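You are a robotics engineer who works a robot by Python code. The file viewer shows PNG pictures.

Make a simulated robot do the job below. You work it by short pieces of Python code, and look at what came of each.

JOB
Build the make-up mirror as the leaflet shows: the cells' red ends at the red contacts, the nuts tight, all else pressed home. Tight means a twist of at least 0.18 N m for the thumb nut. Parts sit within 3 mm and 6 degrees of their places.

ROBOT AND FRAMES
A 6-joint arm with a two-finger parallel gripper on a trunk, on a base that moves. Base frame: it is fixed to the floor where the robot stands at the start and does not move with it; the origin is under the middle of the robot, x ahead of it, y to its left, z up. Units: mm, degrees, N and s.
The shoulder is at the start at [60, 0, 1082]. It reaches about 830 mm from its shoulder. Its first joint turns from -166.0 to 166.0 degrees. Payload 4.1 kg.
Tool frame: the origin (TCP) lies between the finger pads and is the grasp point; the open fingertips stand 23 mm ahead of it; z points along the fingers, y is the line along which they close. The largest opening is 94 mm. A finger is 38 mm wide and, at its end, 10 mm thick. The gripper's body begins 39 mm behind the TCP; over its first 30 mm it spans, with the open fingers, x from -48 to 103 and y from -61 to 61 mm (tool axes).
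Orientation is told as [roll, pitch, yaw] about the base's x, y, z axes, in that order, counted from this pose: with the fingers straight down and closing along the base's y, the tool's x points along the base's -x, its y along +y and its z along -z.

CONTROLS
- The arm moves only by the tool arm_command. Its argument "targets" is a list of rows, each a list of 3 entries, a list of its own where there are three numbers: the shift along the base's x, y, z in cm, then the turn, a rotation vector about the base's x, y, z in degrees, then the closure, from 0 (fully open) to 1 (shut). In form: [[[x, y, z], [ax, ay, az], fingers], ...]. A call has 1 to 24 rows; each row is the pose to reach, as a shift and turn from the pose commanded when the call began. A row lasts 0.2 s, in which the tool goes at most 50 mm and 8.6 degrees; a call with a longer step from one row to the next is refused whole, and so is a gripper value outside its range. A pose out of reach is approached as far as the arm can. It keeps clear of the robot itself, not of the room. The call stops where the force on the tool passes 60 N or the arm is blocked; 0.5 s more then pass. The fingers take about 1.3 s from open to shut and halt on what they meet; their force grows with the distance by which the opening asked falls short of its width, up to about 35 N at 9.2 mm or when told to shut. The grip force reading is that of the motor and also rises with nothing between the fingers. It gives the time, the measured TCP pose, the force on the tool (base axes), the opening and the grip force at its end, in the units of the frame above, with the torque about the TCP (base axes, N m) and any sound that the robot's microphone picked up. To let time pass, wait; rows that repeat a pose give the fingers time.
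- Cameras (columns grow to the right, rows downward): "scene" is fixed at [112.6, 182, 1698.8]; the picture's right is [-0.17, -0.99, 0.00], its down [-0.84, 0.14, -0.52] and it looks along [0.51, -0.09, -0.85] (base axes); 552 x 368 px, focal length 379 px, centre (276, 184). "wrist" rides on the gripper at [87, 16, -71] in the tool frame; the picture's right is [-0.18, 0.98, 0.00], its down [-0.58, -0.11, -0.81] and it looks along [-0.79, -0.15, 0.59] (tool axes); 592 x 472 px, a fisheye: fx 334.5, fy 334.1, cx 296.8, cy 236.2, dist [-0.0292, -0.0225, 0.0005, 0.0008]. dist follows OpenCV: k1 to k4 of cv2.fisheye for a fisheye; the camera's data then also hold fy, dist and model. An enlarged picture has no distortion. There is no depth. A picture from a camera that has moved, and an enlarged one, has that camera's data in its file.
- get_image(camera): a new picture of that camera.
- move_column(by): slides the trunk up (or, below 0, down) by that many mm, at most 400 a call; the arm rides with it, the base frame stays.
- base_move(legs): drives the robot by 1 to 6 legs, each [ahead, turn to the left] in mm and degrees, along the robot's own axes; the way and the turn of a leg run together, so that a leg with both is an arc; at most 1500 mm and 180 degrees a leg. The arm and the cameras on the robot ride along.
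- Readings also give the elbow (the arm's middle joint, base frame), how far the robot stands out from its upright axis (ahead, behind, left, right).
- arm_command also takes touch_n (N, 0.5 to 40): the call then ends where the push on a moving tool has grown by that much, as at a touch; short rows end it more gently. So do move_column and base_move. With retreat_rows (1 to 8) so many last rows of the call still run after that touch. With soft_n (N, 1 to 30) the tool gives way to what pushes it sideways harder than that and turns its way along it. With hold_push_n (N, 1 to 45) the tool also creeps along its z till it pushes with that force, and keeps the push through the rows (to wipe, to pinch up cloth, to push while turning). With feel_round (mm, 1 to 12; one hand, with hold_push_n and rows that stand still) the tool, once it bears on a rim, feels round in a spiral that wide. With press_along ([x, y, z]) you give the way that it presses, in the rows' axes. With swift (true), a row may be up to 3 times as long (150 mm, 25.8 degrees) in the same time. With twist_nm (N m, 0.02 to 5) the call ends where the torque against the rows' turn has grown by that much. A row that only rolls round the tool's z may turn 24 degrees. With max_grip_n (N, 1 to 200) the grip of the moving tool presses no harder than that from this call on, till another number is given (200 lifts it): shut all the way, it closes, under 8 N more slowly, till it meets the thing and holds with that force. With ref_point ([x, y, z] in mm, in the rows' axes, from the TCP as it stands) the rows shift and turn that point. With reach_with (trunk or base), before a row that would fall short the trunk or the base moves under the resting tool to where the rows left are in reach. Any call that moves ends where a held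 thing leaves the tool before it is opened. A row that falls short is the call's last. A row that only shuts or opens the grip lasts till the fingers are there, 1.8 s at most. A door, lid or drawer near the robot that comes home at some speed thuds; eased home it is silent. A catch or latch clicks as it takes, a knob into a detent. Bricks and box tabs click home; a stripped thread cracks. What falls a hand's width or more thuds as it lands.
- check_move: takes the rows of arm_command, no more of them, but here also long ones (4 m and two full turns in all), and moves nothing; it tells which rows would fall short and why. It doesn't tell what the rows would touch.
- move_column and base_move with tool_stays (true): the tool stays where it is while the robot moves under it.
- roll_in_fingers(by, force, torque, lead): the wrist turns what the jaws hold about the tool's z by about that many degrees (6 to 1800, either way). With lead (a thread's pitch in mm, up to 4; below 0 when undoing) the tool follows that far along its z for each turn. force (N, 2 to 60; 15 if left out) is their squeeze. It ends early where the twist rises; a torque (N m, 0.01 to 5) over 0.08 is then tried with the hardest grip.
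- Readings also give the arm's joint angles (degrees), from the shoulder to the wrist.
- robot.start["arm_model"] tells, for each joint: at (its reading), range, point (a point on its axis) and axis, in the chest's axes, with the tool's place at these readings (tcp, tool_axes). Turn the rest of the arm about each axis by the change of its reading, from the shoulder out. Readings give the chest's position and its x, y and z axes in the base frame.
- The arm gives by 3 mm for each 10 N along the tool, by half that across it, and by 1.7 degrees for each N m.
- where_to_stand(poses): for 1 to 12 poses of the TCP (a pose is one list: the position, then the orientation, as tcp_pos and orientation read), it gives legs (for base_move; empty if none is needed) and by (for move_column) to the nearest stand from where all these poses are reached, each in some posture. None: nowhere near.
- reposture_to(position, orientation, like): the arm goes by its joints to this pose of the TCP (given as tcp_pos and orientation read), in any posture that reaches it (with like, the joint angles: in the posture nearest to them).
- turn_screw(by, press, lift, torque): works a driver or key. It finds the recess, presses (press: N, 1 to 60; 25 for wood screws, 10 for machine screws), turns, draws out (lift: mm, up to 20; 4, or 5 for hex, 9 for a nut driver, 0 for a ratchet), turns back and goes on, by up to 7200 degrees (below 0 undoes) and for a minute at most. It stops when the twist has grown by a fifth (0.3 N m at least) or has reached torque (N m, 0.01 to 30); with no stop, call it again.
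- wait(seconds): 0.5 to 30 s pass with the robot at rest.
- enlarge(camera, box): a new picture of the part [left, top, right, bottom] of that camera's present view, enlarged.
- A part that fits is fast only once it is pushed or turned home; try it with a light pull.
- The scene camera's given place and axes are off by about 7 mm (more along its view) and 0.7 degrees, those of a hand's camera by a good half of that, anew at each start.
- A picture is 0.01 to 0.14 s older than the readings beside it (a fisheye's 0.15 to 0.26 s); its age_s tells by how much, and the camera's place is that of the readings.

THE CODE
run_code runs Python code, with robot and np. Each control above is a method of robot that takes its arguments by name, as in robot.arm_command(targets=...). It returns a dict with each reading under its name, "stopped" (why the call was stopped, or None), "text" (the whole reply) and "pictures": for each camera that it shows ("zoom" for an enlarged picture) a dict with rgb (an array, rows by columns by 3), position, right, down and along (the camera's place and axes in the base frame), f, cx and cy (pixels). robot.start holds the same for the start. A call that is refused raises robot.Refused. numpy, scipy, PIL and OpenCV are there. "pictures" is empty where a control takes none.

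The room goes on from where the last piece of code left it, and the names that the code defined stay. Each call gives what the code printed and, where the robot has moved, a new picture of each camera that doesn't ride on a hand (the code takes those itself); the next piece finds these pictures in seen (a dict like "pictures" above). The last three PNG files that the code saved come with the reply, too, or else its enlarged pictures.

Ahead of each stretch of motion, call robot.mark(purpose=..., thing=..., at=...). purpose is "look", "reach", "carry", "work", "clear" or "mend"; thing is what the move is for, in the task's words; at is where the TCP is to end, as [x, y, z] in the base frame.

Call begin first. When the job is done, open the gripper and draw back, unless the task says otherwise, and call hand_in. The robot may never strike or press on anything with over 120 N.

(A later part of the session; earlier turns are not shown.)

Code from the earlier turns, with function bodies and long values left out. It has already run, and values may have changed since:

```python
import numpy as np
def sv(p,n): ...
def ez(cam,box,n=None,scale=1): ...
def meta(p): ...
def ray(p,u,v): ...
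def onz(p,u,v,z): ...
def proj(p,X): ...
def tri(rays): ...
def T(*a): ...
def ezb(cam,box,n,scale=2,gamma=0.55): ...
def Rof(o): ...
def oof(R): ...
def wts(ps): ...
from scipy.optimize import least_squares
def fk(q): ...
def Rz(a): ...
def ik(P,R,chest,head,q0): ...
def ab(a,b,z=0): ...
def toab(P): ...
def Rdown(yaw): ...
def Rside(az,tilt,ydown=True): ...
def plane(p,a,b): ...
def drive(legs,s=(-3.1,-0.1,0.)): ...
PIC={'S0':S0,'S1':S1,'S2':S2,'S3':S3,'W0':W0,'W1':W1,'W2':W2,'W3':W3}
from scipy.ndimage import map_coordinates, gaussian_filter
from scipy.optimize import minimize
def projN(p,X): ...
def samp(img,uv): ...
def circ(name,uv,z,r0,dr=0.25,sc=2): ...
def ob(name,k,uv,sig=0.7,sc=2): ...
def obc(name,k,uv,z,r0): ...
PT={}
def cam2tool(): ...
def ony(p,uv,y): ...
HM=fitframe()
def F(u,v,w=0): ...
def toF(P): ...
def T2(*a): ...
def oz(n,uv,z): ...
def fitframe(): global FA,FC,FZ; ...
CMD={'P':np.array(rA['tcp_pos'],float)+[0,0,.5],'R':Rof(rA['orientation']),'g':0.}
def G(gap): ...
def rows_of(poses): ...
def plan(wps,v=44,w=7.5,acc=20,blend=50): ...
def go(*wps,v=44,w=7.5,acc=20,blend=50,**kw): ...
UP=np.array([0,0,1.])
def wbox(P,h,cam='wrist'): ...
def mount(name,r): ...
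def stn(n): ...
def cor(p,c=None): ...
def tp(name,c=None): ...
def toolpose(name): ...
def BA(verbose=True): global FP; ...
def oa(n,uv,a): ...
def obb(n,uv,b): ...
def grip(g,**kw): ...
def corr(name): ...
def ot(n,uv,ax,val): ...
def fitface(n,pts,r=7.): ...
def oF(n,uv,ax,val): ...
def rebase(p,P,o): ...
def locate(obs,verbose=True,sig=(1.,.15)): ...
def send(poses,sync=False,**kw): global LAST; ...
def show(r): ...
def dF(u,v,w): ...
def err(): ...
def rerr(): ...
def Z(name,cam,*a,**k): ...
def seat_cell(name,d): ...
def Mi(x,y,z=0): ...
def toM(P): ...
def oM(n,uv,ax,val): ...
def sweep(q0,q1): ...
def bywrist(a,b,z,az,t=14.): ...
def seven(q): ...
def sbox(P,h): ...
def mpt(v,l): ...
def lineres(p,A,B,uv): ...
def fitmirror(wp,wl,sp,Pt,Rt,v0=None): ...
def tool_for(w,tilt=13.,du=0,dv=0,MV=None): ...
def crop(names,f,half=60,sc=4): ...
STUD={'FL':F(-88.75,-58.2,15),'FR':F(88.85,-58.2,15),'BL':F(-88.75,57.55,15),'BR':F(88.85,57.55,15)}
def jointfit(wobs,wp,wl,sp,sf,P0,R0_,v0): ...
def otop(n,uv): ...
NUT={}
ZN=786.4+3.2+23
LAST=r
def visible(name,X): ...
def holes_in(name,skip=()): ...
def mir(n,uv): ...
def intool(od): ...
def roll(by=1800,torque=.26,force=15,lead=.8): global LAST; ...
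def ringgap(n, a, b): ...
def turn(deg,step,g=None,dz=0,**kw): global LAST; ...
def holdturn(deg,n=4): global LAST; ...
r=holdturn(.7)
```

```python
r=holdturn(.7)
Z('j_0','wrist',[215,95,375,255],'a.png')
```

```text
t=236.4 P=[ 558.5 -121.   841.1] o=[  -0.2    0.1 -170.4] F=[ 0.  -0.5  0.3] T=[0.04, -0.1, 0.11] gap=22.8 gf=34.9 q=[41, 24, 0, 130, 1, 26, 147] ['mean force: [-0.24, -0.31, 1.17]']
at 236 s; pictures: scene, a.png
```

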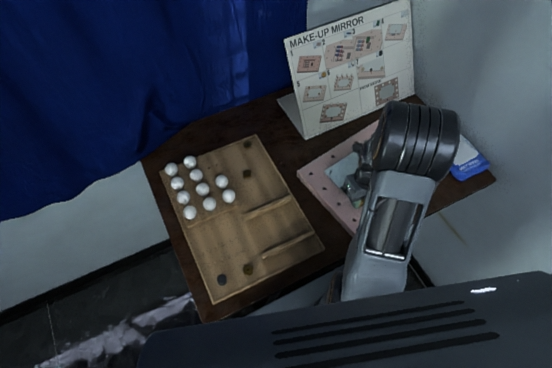

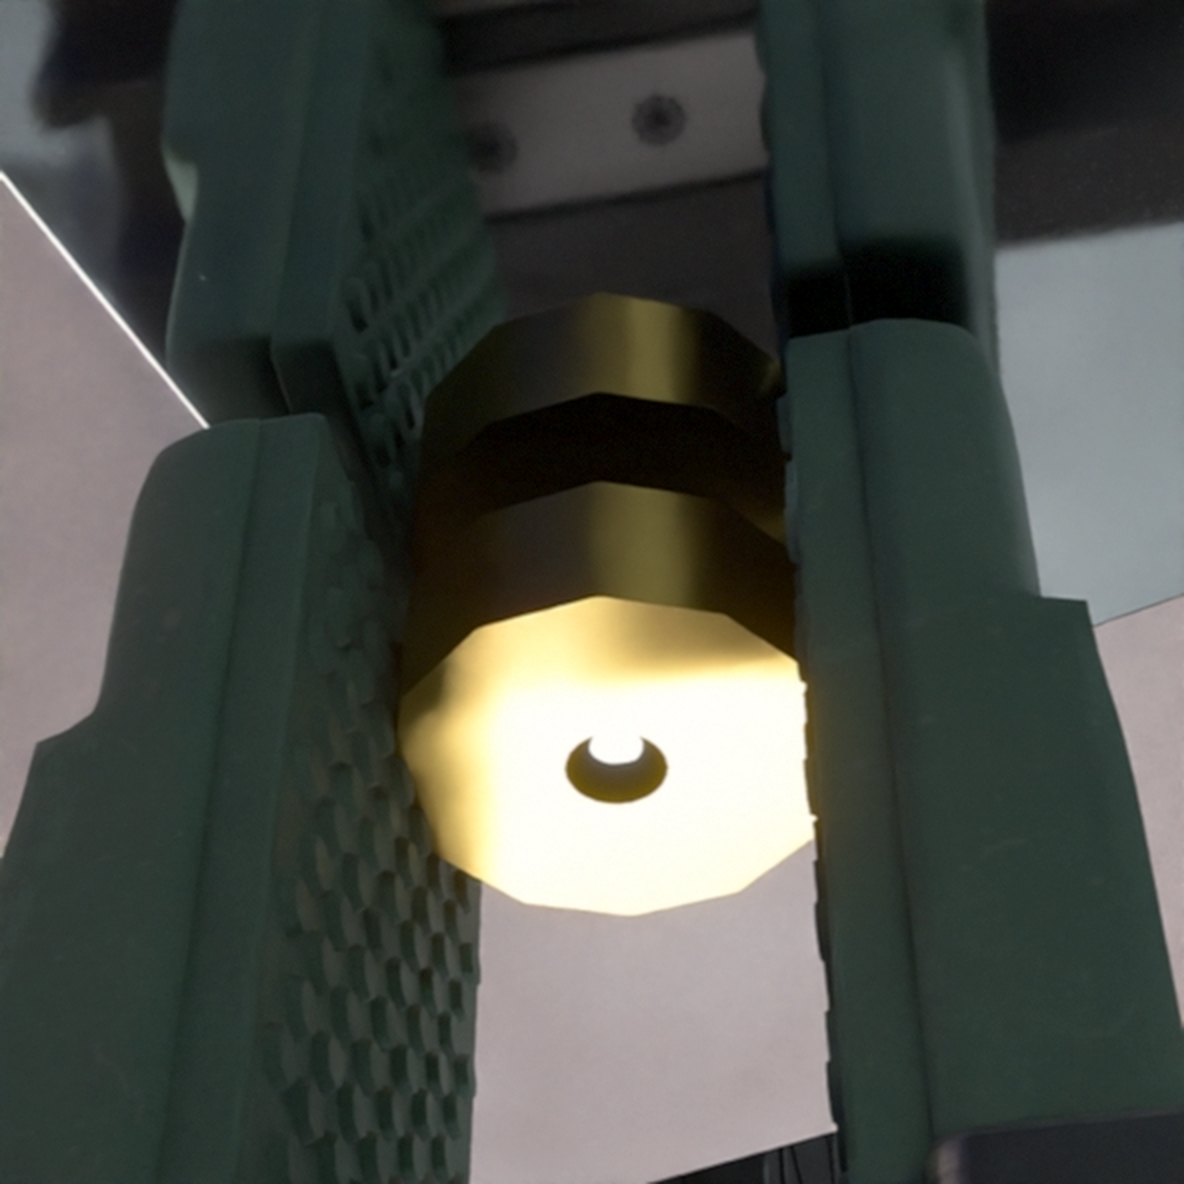

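```python
def nutang(n,zt=13.,c0=None,uv=(617,768)):
    t=tp(n); g=gaussian_filter(t['rgb'].astype(float).mean(2),.7); c=ot(n,uv,2,zt)
    def f(v):
        s=0
        for k in range(12):
            a=np.radians(v[2]+30*k); nn=np.array([np.cos(a),np.sin(a),0]); tt=np.array([-nn[1],nn[0],0])
            if abs(nn[1])>.8: continue
            q=np.array([v[0],v[1],zt])+np.linspace(-2.8,2.8,15)[:,None]*tt
            s+=np.abs(samp(g,projN(t,q+(v[3]-.1)*nn))-samp(g,projN(t,q+(v[3]+.1)*nn))).mean()
        return -s
    b=min(([c[0],c[1],a,rr] for a in np.arange(0,30,1.) for rr in (12.,12.15,12.3)),key=f)
    s=minimize(f,b,method='Nelder-Mead',options=dict(initial_simplex=np.array(b)+np.r_[np.zeros((1,4)),np.diag([.1,.1,.5,.1])],xatol=.002,fatol=1e-4)); return s.x
def edgeang(n,pts):
    t=tp(n); g=gaussian_filter(t['rgb'].astype(float).mean(2),.7); out=[]
    for y in range(95,205,4):
        x0=int((y*2-165)*0.8/2); xs=np.arange(max(0,x0-12),x0+12); w=g[y,xs]; w=np.clip(w-np.percentile(w,75),0,None); out.append(ot(n,(2*((w*xs).sum()/w.sum()+.5),2*y+1),2,26.)[:2])
    out=np.array(out); d=np.linalg.svd(out-out.mean(0))[2][0]; return np.degrees(np.arctan2(d[1],d[0]))%180
for n in ('h_0','i_0','j_0'): print(n,nutang(n).round(2).tolist(),round(edgeang(n,0),2))
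Z('Sp_0','scene',sbox(F(0,0,10),48),'a.png')
```

```text
h_0 [-0.39, -0.04, 19.66, 12.39] 164.21
i_0 [-0.41, -0.14, 21.04, 12.38] 163.78
j_0 [-0.42, -0.15, 21.22, 12.39] 163.14
at 236 s; pictures: a.png
```

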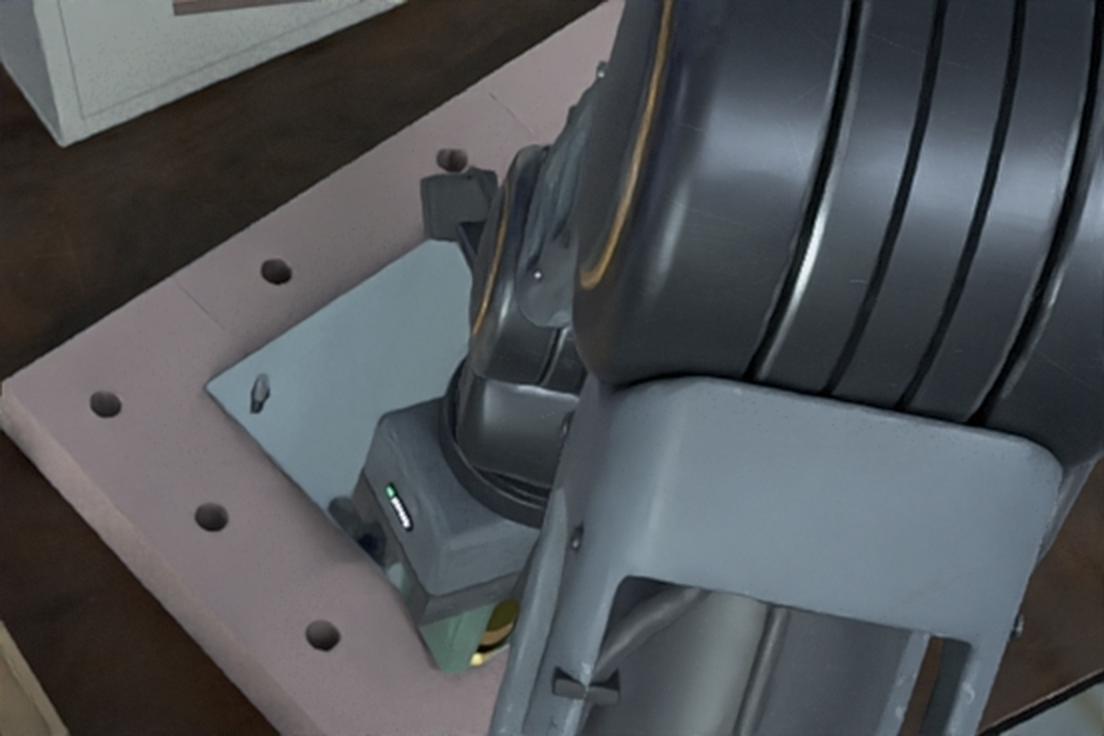

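```python
for i in range(4):
    r=turn(4,1,twist_nm=.22)
    Z('k_0','wrist',[215,95,375,255]); print('   nut in tool',nutang('k_0').round(2).tolist())
    if r['stopped'] or r['ft_torque'][2]>.24: break
Z('k_0','wrist',[215,95,375,255],'a.png')
```

```text
t=237.3 P=[ 558.5 -121.   841.1] o=[  -0.2    0.3 -171.1] F=[ 0.7 -0.1  2. ] T=[-0.06, -0.03, 0.03] gap=22.8 gf=34.9 q=[41, 24, 0, 130, 1, 26, 148] ['stopped in row 3: the torque grew by the amount asked; the commanded pose is now the measured one']
   nut in tool [-0.47, -0.13, 20.46, 12.4]
at 237 s; pictures: scene, a.png
```

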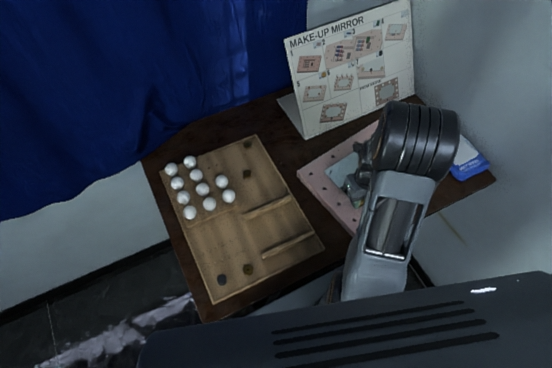

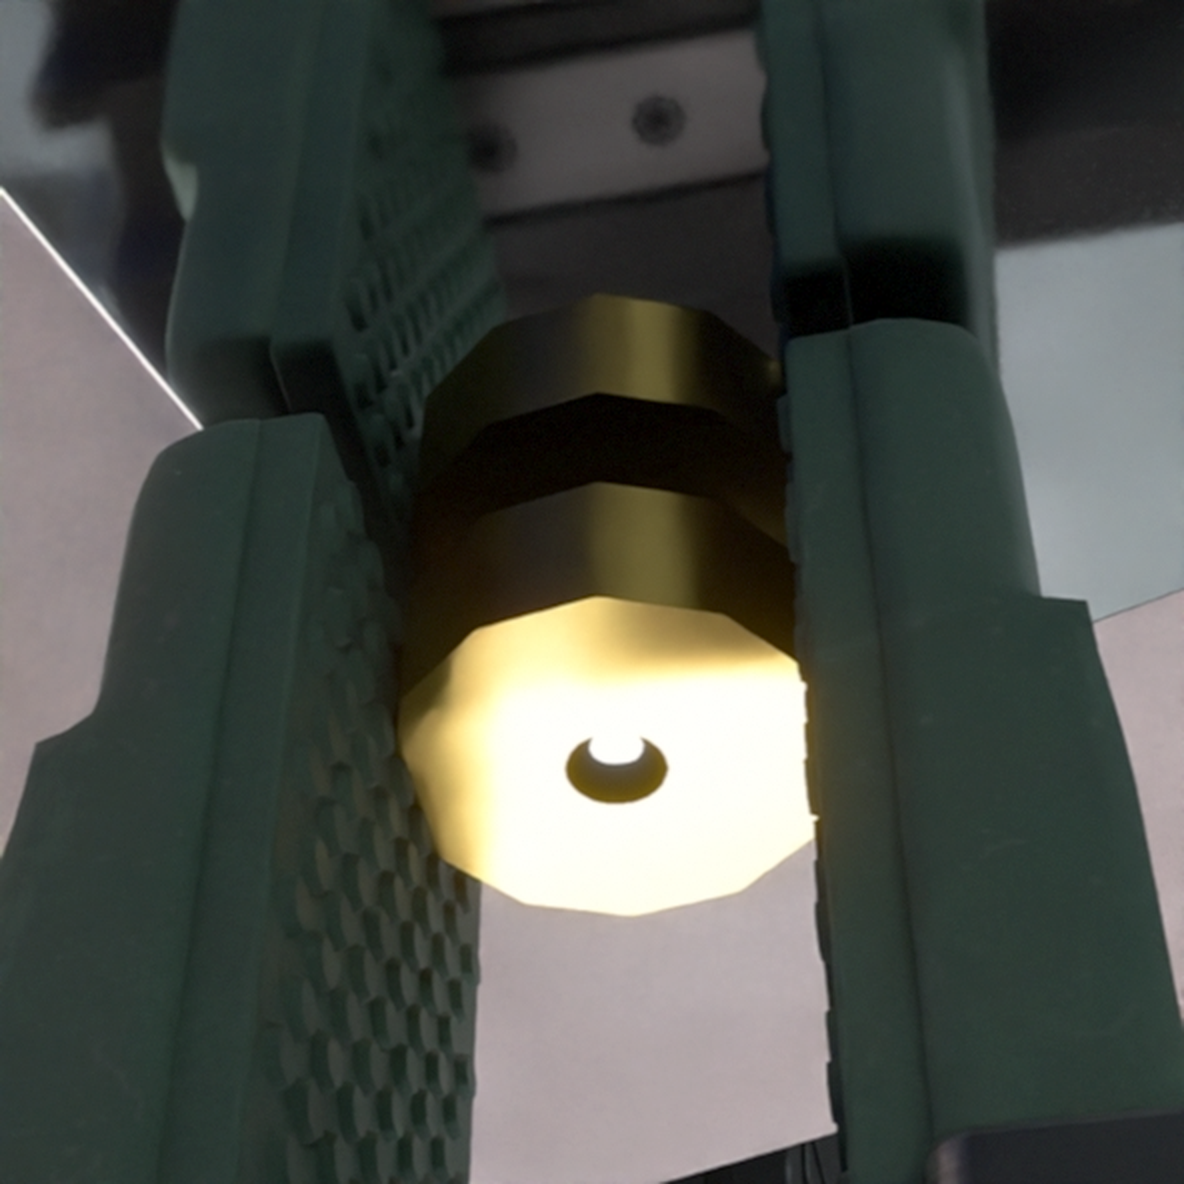

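```python
r=roll(by=90,torque=.26,force=25); print(r['stopped'], {k:v for k,v in r.items() if k not in ('text','pictures')})
Z('l_0','wrist',[215,95,375,255],'a.png'); print(nutang('l_0').round(2).tolist())
```

```text
t=272.4 P=[ 559.2 -121.1  839.7] o=[   0.     0.4 -157. ] F=[ 0.7 -0.7 -0.4] T=[0.02, 0.0, 0.03] gap=36.6 gf=0.0 q=[41, 24, 0, 130, 1, 26, 134] ['mean force: [0.1, 0.16, 0.06]', 'fingers rolled: 90.0', 'strokes: 4']
None {'stopped': None, 'time_s': 272.4, 'tcp_pos': [559.2, -121.1, 839.7], 'orientation': [0.0, 0.4, -157.0], 'ft_force': [0.7, -0.7, -0.4], 'mean force': [0.1, 0.16, 0.06], 'ft_torque': [0.02, 0.0, 0.03], 'finger_gap': 36.6, 'grip_force': 0.0, 'joint angles': [40.7, 24.2, 0.0, 129.8, 0.6, 25.7, 133.5], 'elbow': [390.0, -52.4, 1300.6], 'trunk travel left (down, up)': [-464.0, 126.0], 'robot x, y, heading': [186.1, -8.6, 18.0], 'stands out': [436.0, 258.0, 273.0, 279.0], 'chest position': [184.4, -6.0, 1033.5], 'chest axes': [[0.9527, 0.3038, 0.0], [-0.3038, 0.9527, 0.0], [0.0, 0.0, 1.0]], 'fingers rolled': 90.0, 'strokes': 4}
[-1.02, -0.23, 8.34, 12.51]
at 272 s; pictures: scene, a.png
```

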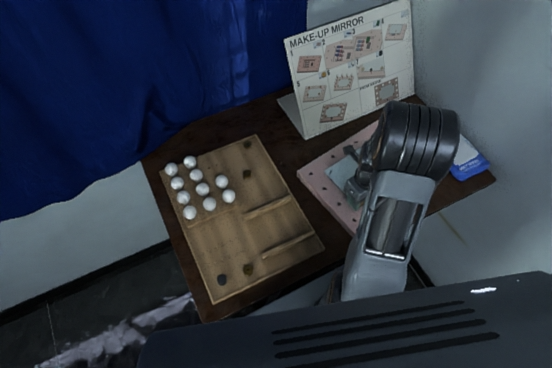

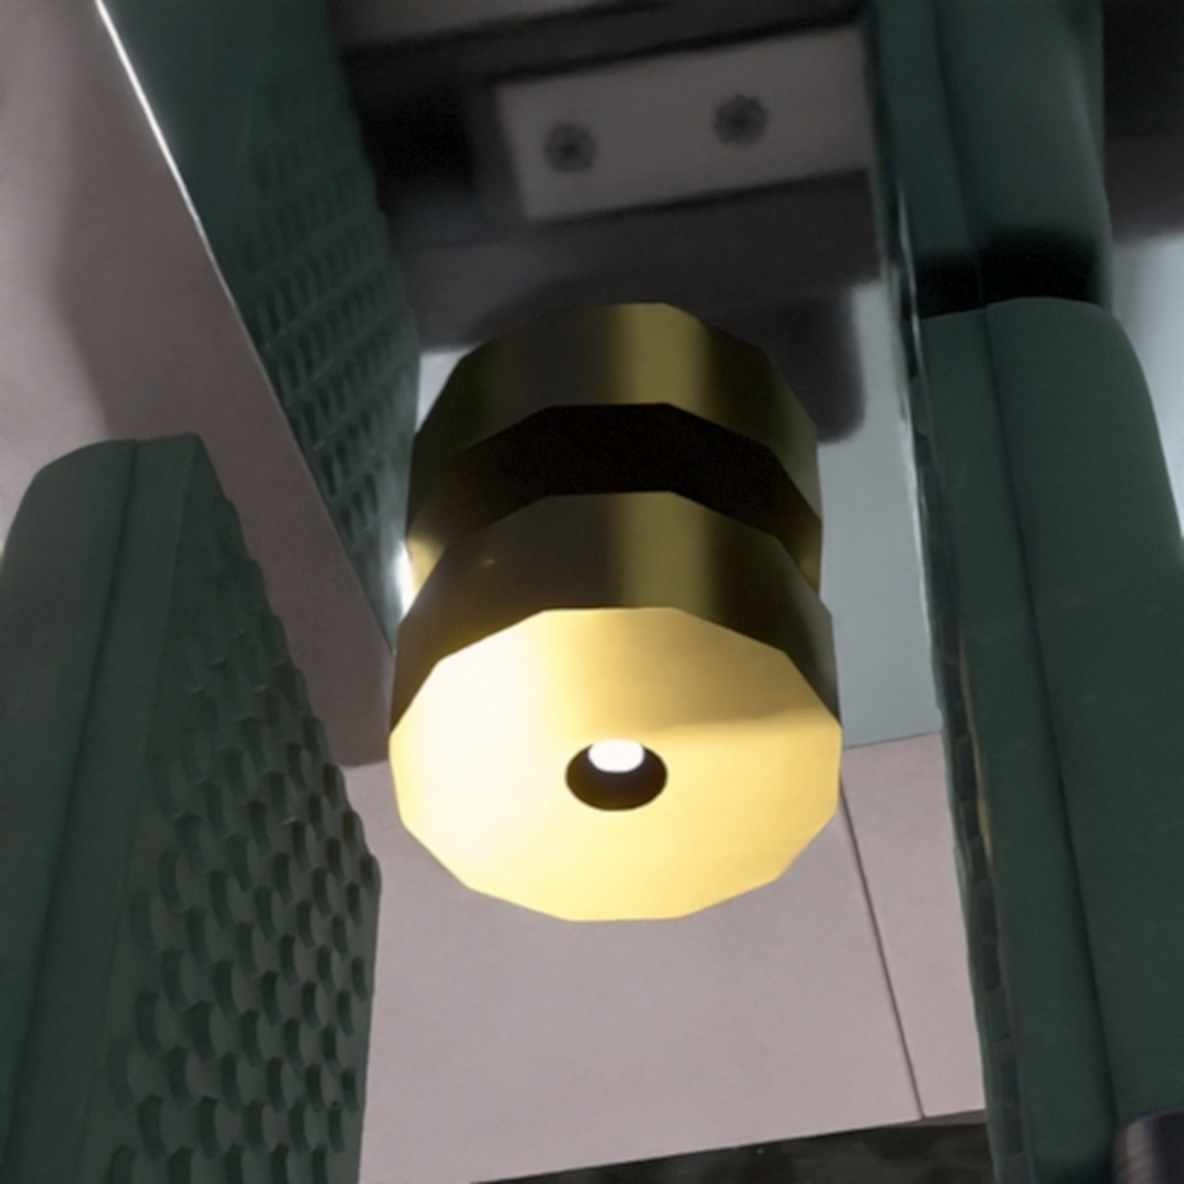

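```python
CMD['R']=Rof(LAST['orientation']); CMD['P']=np.array(LAST['tcp_pos'])
r=turn(8.3,8.5,dz=.6)
r=grip(1.0)
Z('m_0','wrist',[215,95,375,255]); print('   nut in tool',nutang('m_0').round(2).tolist())
for i in range(3):
    r=holdturn(1.5,3); Z('m_0','wrist',[215,95,375,255]); print('   nut in tool',nutang('m_0').round(2).tolist())
    if r['ft_torque'][2]>.24: break
Z('m_0','wrist',[215,95,375,255],'a.png')
```

```text
t=272.9 P=[ 558.2 -119.8  840. ] o=[  -0.1    0.4 -165.4] F=[-0.4 -0.5  0.3] T=[0.01, 0.02, 0.01] gap=36.6 gf=0.1 q=[41, 24, 0, 130, 0, 26, 142] 
t=273.9 P=[ 558.1 -119.8  840.2] o=[  -0.1    0.4 -165.4] F=[ 1.7  0.1 -0.2] T=[0.03, 0.02, -0.07] gap=23.8 gf=35.1 q=[41, 24, 0, 130, 0, 26, 142] ['mean force: [-0.17, -0.19, 0.43]']
   nut in tool [-0.12, -0.01, 23.13, 12.4]
t=274.6 P=[ 558.1 -119.8  840.2] o=[   0.1    0.3 -167.1] F=[ 0.1 -0.2  0.7] T=[0.0, 0.0, -0.04] gap=23.4 gf=34.7 q=[41, 24, 0, 130, 0, 26, 144] ['mean force: [0.14, -0.35, 1.03]']
   nut in tool [-0.17, -0.03, 23.13, 12.4]
t=275.3 P=[ 558.  -119.9  840.2] o=[   0.1    0.5 -168.6] F=[-0.6  2.3  2.6] T=[0.04, -0.01, -0.13] gap=22.8 gf=35.4 q=[41, 24, 0, 130, 1, 26, 145] ['mean force: [0.67, 2.22, 1.66]']
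   nut in tool [-0.06, -0.09, 23.13, 12.4]
t=276.0 P=[ 557.9 -119.9  840.2] o=[   0.     0.5 -169.8] F=[ 0.   0.4 -0.1] T=[-0.06, -0.06, -0.07] gap=22.7 gf=34.8 q=[41, 24, 0, 130, 1, 26, 146] ['mean force: [0.31, 0.26, 1.16]']
   nut in tool [0.05, -0.1, 23.13, 12.4]
at 276 s; pictures: scene, a.png
```

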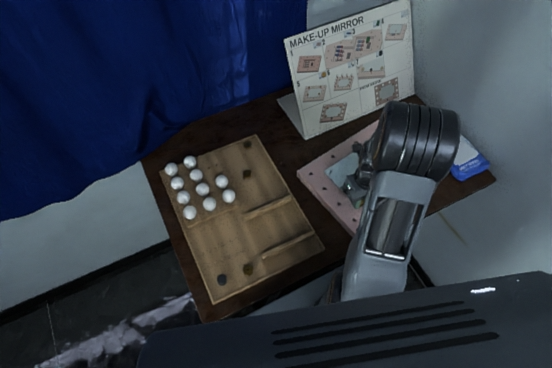

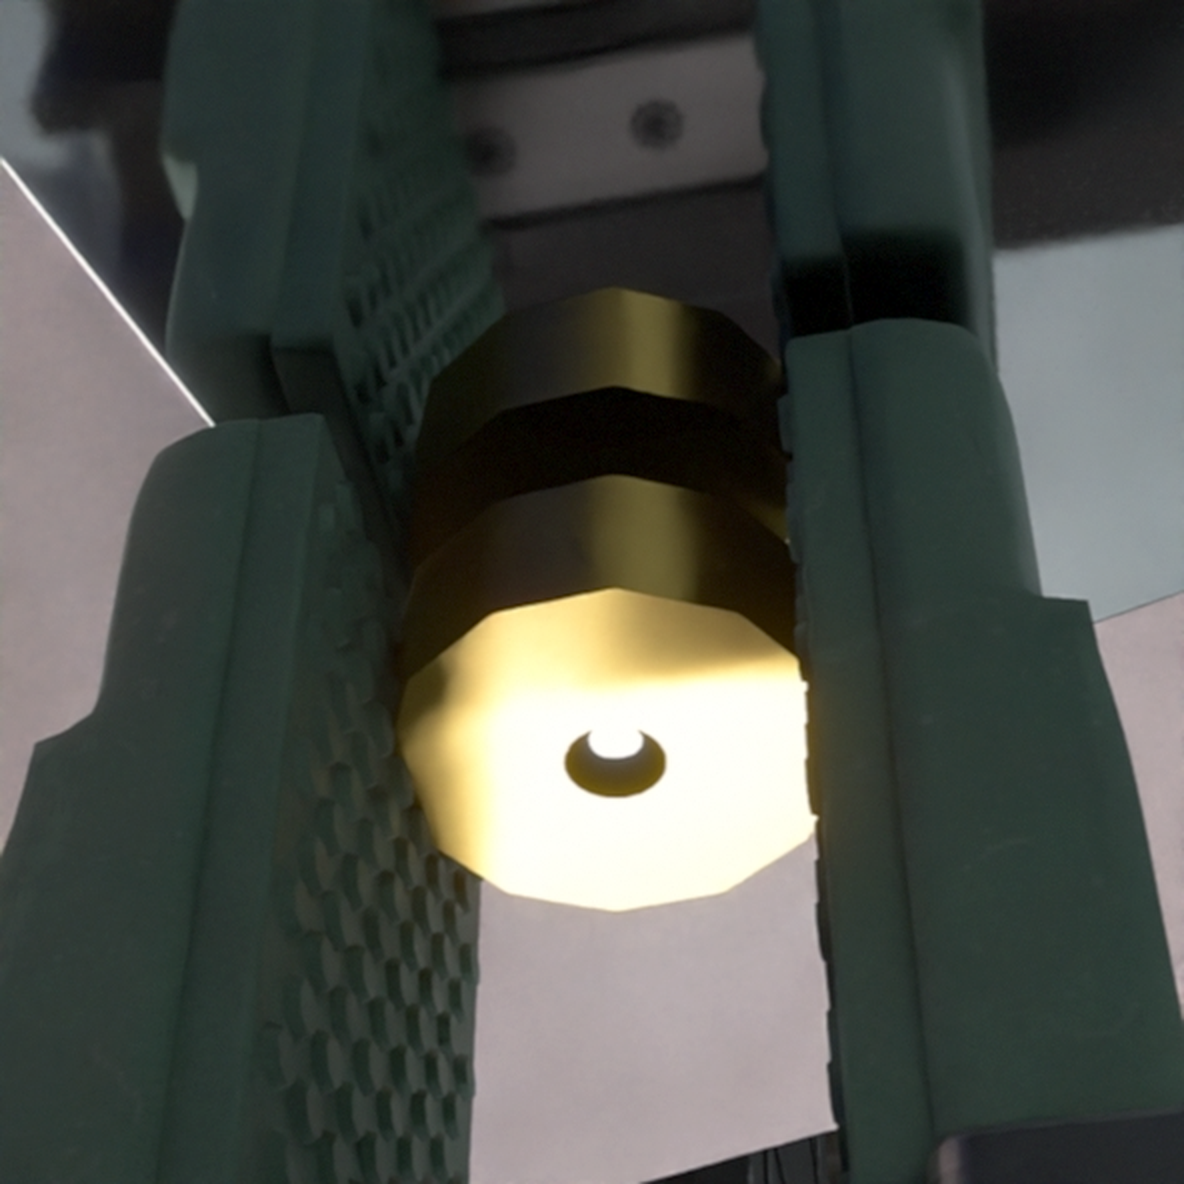

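```python
def nutang(n,zt=13.,uv=(616,762)):
    t=tp(n); g=gaussian_filter(t['rgb'].astype(float).mean(2),.7); c=ot(n,uv,2,zt)
    an=np.radians(np.r_[np.arange(-48,48,1.),np.arange(135,225,1.)]); rs=np.arange(11,14,.03); E=[]
    for a in an:
        q=c+rs[:,None]*np.array([np.cos(a),np.sin(a),0]); v=samp(g,projN(t,q)); d=np.abs(np.gradient(v)); d=np.clip(d-.5*d.max(),0,None); E.append(c[:2]+(rs@d/d.sum())*np.array([np.cos(a),np.sin(a)]))
    E=np.array(E)
    def f(v):
        e=E-v[:2]; th=(np.degrees(np.arctan2(e[:,1],e[:,0]))-v[2]+15)%30-15; return np.linalg.norm(e,axis=1)*np.cos(np.radians(th))-v[3]
    s=min((least_squares(f,[c[0],c[1],a,12.2],loss='soft_l1',f_scale=.05) for a in range(0,30,5)),key=lambda s:s.cost); s.x[2]%=30; return s.x
for n in ('h_0','i_0','j_0','k_0','l_0','m_0'): print(n,nutang(n).round(2).tolist())
for i in range(5):
    r=holdturn(1.,3); Z('n_0','wrist',[215,95,375,255]); print('   nut in tool',nutang('n_0').round(2).tolist())
    if r['ft_torque'][2]>.24: break
```

```text
h_0 [-0.39, -0.03, 19.56, 12.39]
i_0 [-0.43, -0.11, 20.55, 12.38]
j_0 [-0.44, -0.13, 20.86, 12.39]
k_0 [-0.47, -0.13, 20.62, 12.39]
l_0 [-1.02, -0.26, 8.72, 12.51]
m_0 [0.03, -0.1, 25.09, 12.41]
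t=276.7 P=[ 557.9 -119.9  840.2] o=[   0.     0.5 -170.8] F=[-0.3  0.1  1.9] T=[-0.03, -0.02, 0.06] gap=22.6 gf=35.3 q=[41, 24, 0, 130, 1, 26, 147] ['mean force: [-0.23, -0.07, 1.02]']
   nut in tool [0.02, -0.1, 24.17, 12.41]
t=277.4 P=[ 557.9 -119.8  840.2] o=[   0.     0.5 -171.5] F=[-0.2  0.4  2.5] T=[0.06, 0.02, 0.13] gap=22.6 gf=34.8 q=[41, 24, 0, 130, 1, 26, 148] ['mean force: [0.1, 0.01, 1.58]']
   nut in tool [-0.02, -0.12, 23.17, 12.42]
t=278.1 P=[ 557.9 -119.8  840.2] o=[   0.     0.5 -172.4] F=[ 2.3 -0.5 -1.4] T=[-0.04, -0.04, 0.18] gap=22.6 gf=34.9 q=[41, 24, 0, 130, 1, 26, 149] ['mean force: [-0.42, -0.36, 1.26]']
   nut in tool [-0.03, -0.12, 22.81, 12.42]
t=278.8 P=[ 557.9 -119.8  840.2] o=[   0.1    0.5 -173.6] F=[-1.2  0.5  1.7] T=[0.04, 0.02, 0.14] gap=22.6 gf=35.3 q=[41, 24, 0, 130, 0, 26, 150] ['mean force: [-0.42, 0.02, 1.09]']
   nut in tool [-0.05, -0.11, 21.83, 12.41]
t=279.5 P=[ 557.9 -119.8  840.2] o=[   0.     0.5 -174.2] F=[-0.3  1.2  1.8] T=[0.02, 0.04, 0.27] gap=22.6 gf=34.7 q=[41, 24, 0, 130, 0, 26, 151] ['mean force: [0.19, -0.21, 1.53]']
   nut in tool [-0.06, -0.09, 21.63, 12.41]
at 280 s; pictures: scene, 243_zoom.png, 245_zoom.png, 247_zoom.png
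```

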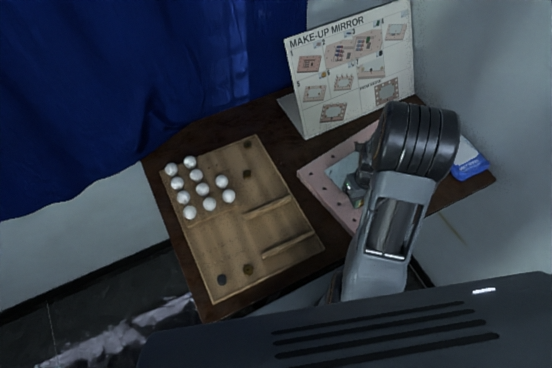

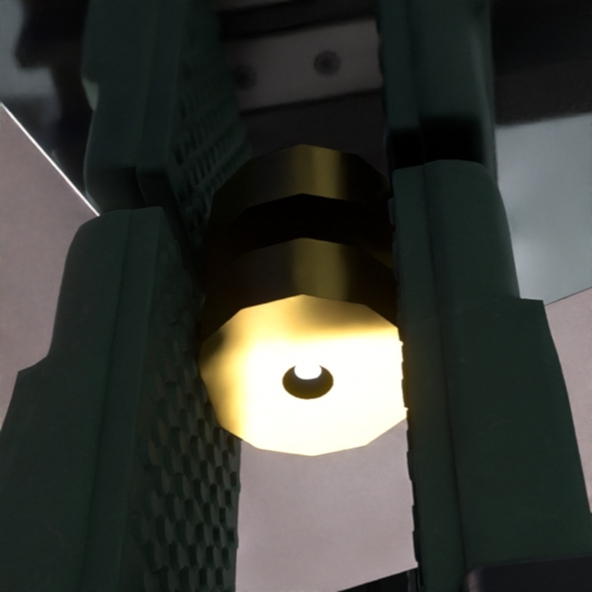

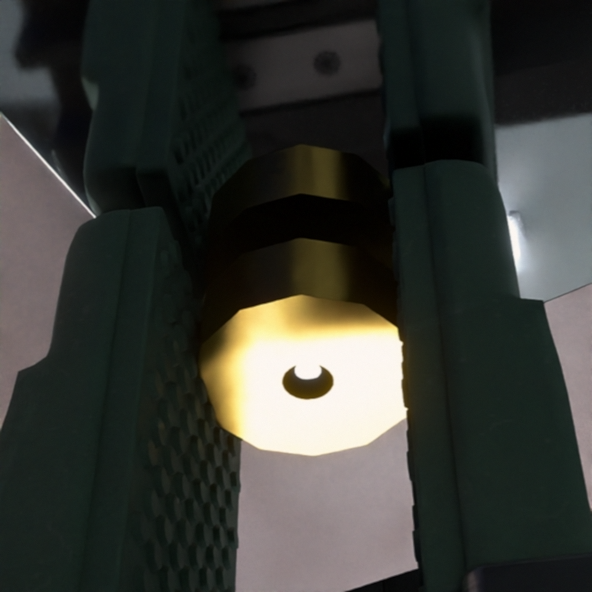

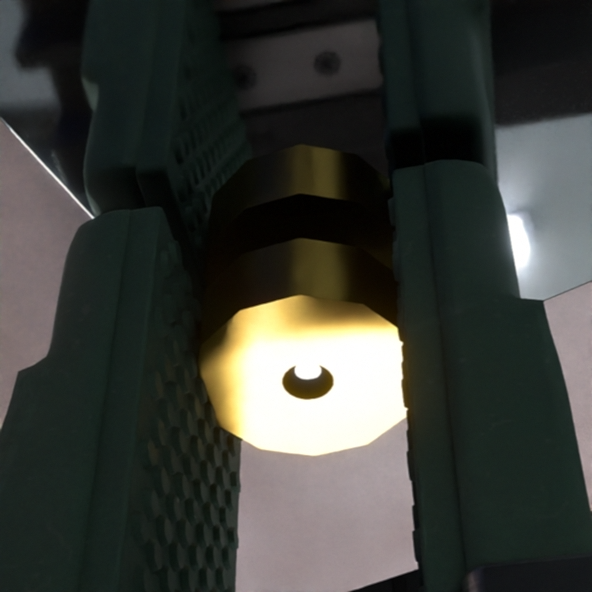

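```python
print('rim',[toab(oz('Sn_4',uv,793)) for uv in [(100,448),(400,330),(690,212),(900,520)]], 'nut',toab(NUT['4']))
def j7(P,yaw): 
    d=np.array(P)[:2]-ab(232,-60)[:2]; return -(yaw-np.degrees(np.arctan2(d[1],d[0])))
def yaw_for(P,q7):
    d=np.array(P)[:2]-ab(232,-60)[:2]; return np.degrees(np.arctan2(d[1],d[0]))-q7
def curyaw(): 
    y=oof(CMD['R'])[2]; y0=yaw_for(CMD['P'],LAST['joint angles'][6]); return y+360*round((y0-y)/360)
print(curyaw(),j7(CMD['P'],curyaw()))
def goy(wps,**kw):
    # wps: (P, yaw or None, grip or None); long turns are split so that they go the way the joint allows
    out=[]; P0=CMD['P'].copy(); y0=curyaw()
    for P,y,g in wps:
        P=np.array(P,float)
        if y is None: out.append((P,None,g))
        else:
            n=max(1,int(np.ceil(abs(y-y0)/120)))
            for i in range(1,n+1): out.append((P0+(P-P0)*i/n,Rdown(y0+(y-y0)*i/n),g))
            y0=y
        P0=P
    return go(*out,**kw)
def findnut(name,X):
    p=cor(PIC[name]); c,rr=circ(name,projN(p,X)*2,X[2],2.75,dr=.12); c,rr=circ(name,c*2,X[2],2.75,dr=.12); return c,onz(p,*c,X[2]),rr
robot.mark(purpose="clear",thing="first thumb nut",at=(CMD['P']+50*UP).tolist())
r=grip(G(36))
N=NUT['3']; robot.mark(purpose="reach",thing="second thumb nut",at=[*N[:2],ZN])
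p0=CMD['P'].copy(); y0=curyaw(); y1=yaw_for(N,20)
print(y0,y1)
r=goy([(p0+45*UP,None,None),(np.r_[N[:2],885],y1,None),(np.r_[N[:2],ZN+17],None,None)],w=8.2,blend=30)
Z('o_0','wrist',[215,80,385,250],'a.png'); c,X,rr=findnut('o_0',N); print(X,N,rr,toolpose('o_0')[0],CMD['P'])
Z('So_0','scene',sbox(F(0,0,10),48),'b.png')
```

```text
rim [array([842. , -28.1, 793. ]), array([842. , -81.4, 793. ]), array([ 842.7, -134.4,  793. ]), array([ 770.3, -137.5,  793. ])] nut [ 818.5 -100.   798.5]
-174.79999999999998 152.2514150606356
t=280.3 P=[ 557.9 -119.8  840.1] o=[   0.1    0.4 -174.8] F=[-1.   0.1  0.6] T=[0.0, 0.03, 0.02] gap=36.0 gf=0.0 q=[41, 24, 0, 130, 1, 26, 151] ['mean force: [-0.11, -0.13, 0.07]']
-174.79999999999998 -2.1255078796921403
t=285.6 P=[705.6 161.1 840.8] o=[-0.2  0.2 -2.3] F=[-0.2 -1.1 -0.3] T=[-0.04, -0.01, 0.01] gap=36.0 gf=0.1 q=[0, 42, 0, 96, 0, 42, 20] 
t=286.3 P=[704.7 162.5 830.2] o=[-0.2  0.1 -2.4] F=[-0.1  0.1 -0.2] T=[-0.02, 0.01, 0.02] gap=36.0 gf=0.0 q=[0, 43, 0, 96, 0, 41, 20] 
[707.7 162.9 798.5] [707.5 162.7 798.5] 2.84068195439161 [706.2 162.4 830. ] [707.5 162.7 829.6]
at 286 s; pictures: scene, a.png, b.png
```

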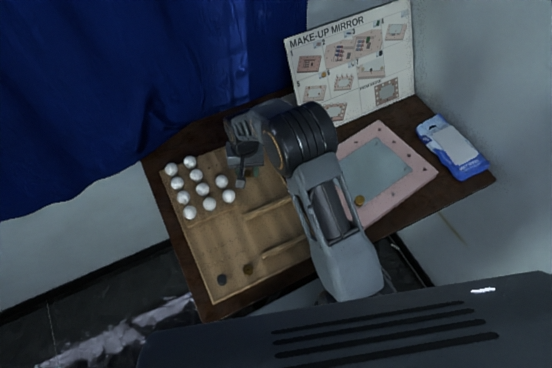

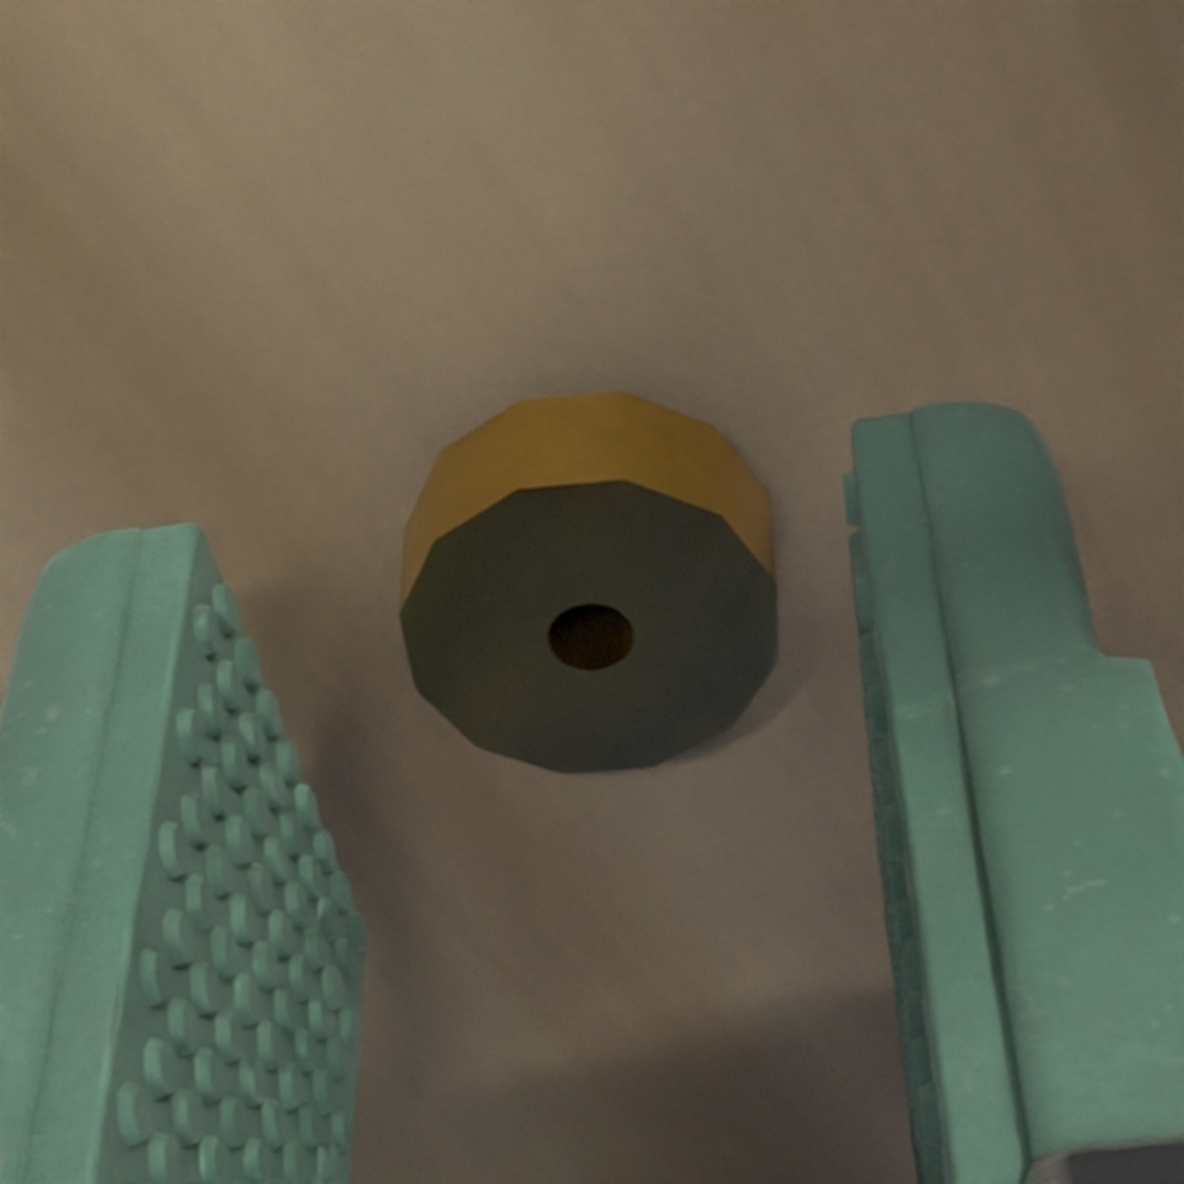

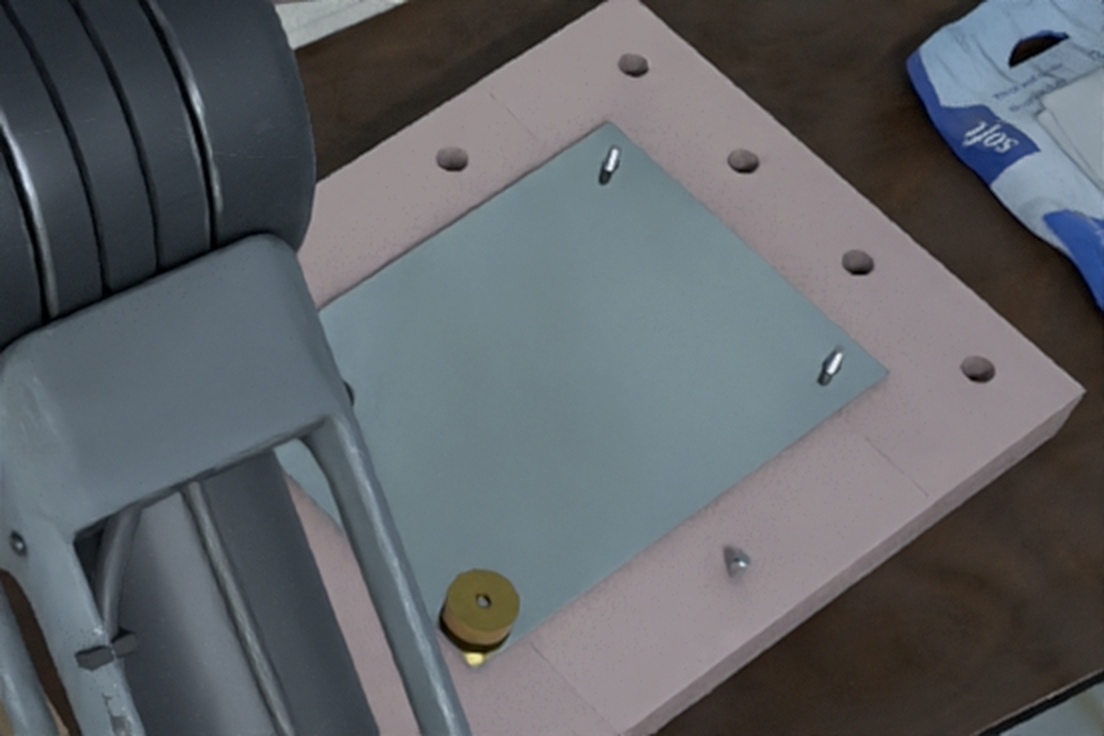

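```python
def nutfit(n,zt,c):
    t=tp(n); g=[gaussian_filter(t['rgb'][...,i].astype(float),.7) for i in range(3)]; c=np.array([c[0],c[1],zt])
    an=np.radians(np.r_[np.arange(-48,48,1.),np.arange(135,225,1.)]); rs=np.arange(11,14,.03); E=[]
    for a in an:
        q=c+rs[:,None]*np.array([np.cos(a),np.sin(a),0]); d=sum(np.abs(np.gradient(np.sqrt(samp(x,projN(t,q))))) for x in g); d=np.clip(d-.5*d.max(),0,None); E.append(c[:2]+(rs@d/d.sum())*np.array([np.cos(a),np.sin(a)]))
    E=np.array(E)
    def f(v):
        e=E-v[:2]; th=(np.degrees(np.arctan2(e[:,1],e[:,0]))-v[2]+15)%30-15; return np.linalg.norm(e,axis=1)*np.cos(np.radians(th))-v[3]
    s=min((least_squares(f,[c[0],c[1],a,12.2],loss='soft_l1',f_scale=.05) for a in range(0,30,5)),key=lambda s:s.cost); return s.x
print('ref',nutfit('e_0',13.85,(-.35,-.15)).round(2).tolist(),nutfit('d_0',13.85,(-.35,-.15)).round(2).tolist(),nutfit('c_0',30.87,(1,.6)).round(2).tolist())
AF2=nutfit('e_0',13.85,(-.35,-.15))[3]
def nut_in_tool(n,zt,c):
    v=nutfit(n,zt,c); o=tp(n)['position']; X=np.array([v[0],v[1],zt]); return o+(X-o)*AF2/v[3],X
def pick_nut(n,N,label,key,q7):
    P,R=toolpose(n); c,X,rr=findnut(n,N); x=R.T@(X-P); a,b=nut_in_tool(n,x[2],x); print('by height',x,'by size',a)
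    x=(x+a)/2
    p0=CMD['P']+R@(x-[0,0,13.85])
    go((p0,None),v=14,acc=10); r=grip(1.0)
    if not 22<r['finger_gap']<26: return False
    S=STUD[key]; robot.mark(purpose="carry",thing=label,at=(S+20*UP).tolist())
    goy([(p0+75*UP,None,None),(S+80*UP,yaw_for(S,q7),None),(S+46*UP,None,None)],w=8.2,blend=45); return True
def over_stud(s,key):
    Z(s+'_0','wrist',[215,60,385,230],'a.png'); Z(s+'_1','wrist',[60,0,540,280],'b.png')
    obs=holes_in(s+'_1')
    if obs: P,R=locate(obs,sig=(.7,.12))
    else: P,R=toolpose(s+'_0')
    st=R.T@(STUD[key]-P); a,b=nut_in_tool(s+'_0',13.85,(0,0)); print('stud in tool',st.round(2).tolist(),'px',projN(tp(s+'_0'),st)*2,'nut by size',a.round(2).tolist(),'by height',b.round(2).tolist())
    return P,R,st,(a+b)/2
def holes_in(name,skip=()):
    p=cor(PIC[name]); out=[]
    for k in HM:
        if k in skip: continue
        X=PT[k]
        if (X-p['position'])@p['along']<20 or not visible(name,X): continue
        ring=projN(p,X+8*np.array([[1,0,0],[-1,0,0],[0,1,0],[0,-1,0]]))
        if ring.min()<2 or ring.max()>590: continue
        c,rr=circ(name,projN(p,X)*2,FZ,6.1,dr=.1)
        if abs(rr-6.05)<.35: out.append((name,c*2,X))
        print(k,round(rr,2),(c-projN(p,X)).round(1),end=' | ')
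    print(); return out
if pick_nut('o_0',N,'second thumb nut','BR',-90): P,R,st,nu=over_stud('p','BR')
```

```text
ref [-0.31, -0.13, 8.74, 12.27] [-0.21, -0.16, 9.09, 12.27] [0.95, 0.64, 11.89, 12.22]
by height [-1.5  0.6 31.5] by size [-1.1  0.7 31.1]
t=287.3 P=[708.6 163.9 812.6] o=[-0.2  0.1 -2.4] F=[ 0.5 -0.1  0.5] T=[-0.03, 0.03, -0.01] gap=36.0 gf=0.1 q=[0, 45, 0, 95, 0, 40, 20] 
t=288.0 P=[707.6 164.  814.5] o=[-0.2  0.1 -2.4] F=[-0.3  0.   0.2] T=[0.01, 0.0, -0.01] gap=24.4 gf=35.0 q=[0, 45, 0, 95, 0, 40, 20] ['mean force: [-0.11, 0.28, 0.02]']
t=291.3 P=[ 739.6 -227.4  870.2] o=[ 0.1  0.  64.6] F=[-0.5 -0.2 -0.5] T=[-0.01, 0.04, 0.02] gap=24.4 gf=34.5 q=[43, 48, 0, 77, 0, 55, -90] 
hL3 5.83 [-1.1  0. ] | hBR 5.9 [1.3 0.5] | hR3 6.1 [0.9 1.9] | hR2 6.13 [1.  5.9] | 
st [-0.25, -0.22, -0.93, 0.04, 0.01, -0.0] res [0.4, 0.4, -0.5, 0.3, -0.0, -0.0, -0.2, -0.5]
stud in tool [-1.65, -1.19, 45.93] px [564.7 652.6] nut by size [0.48, -0.19, 14.48] by height [1.12, -0.08, 13.85]
at 291 s; pictures: scene, a.png, b.png
```

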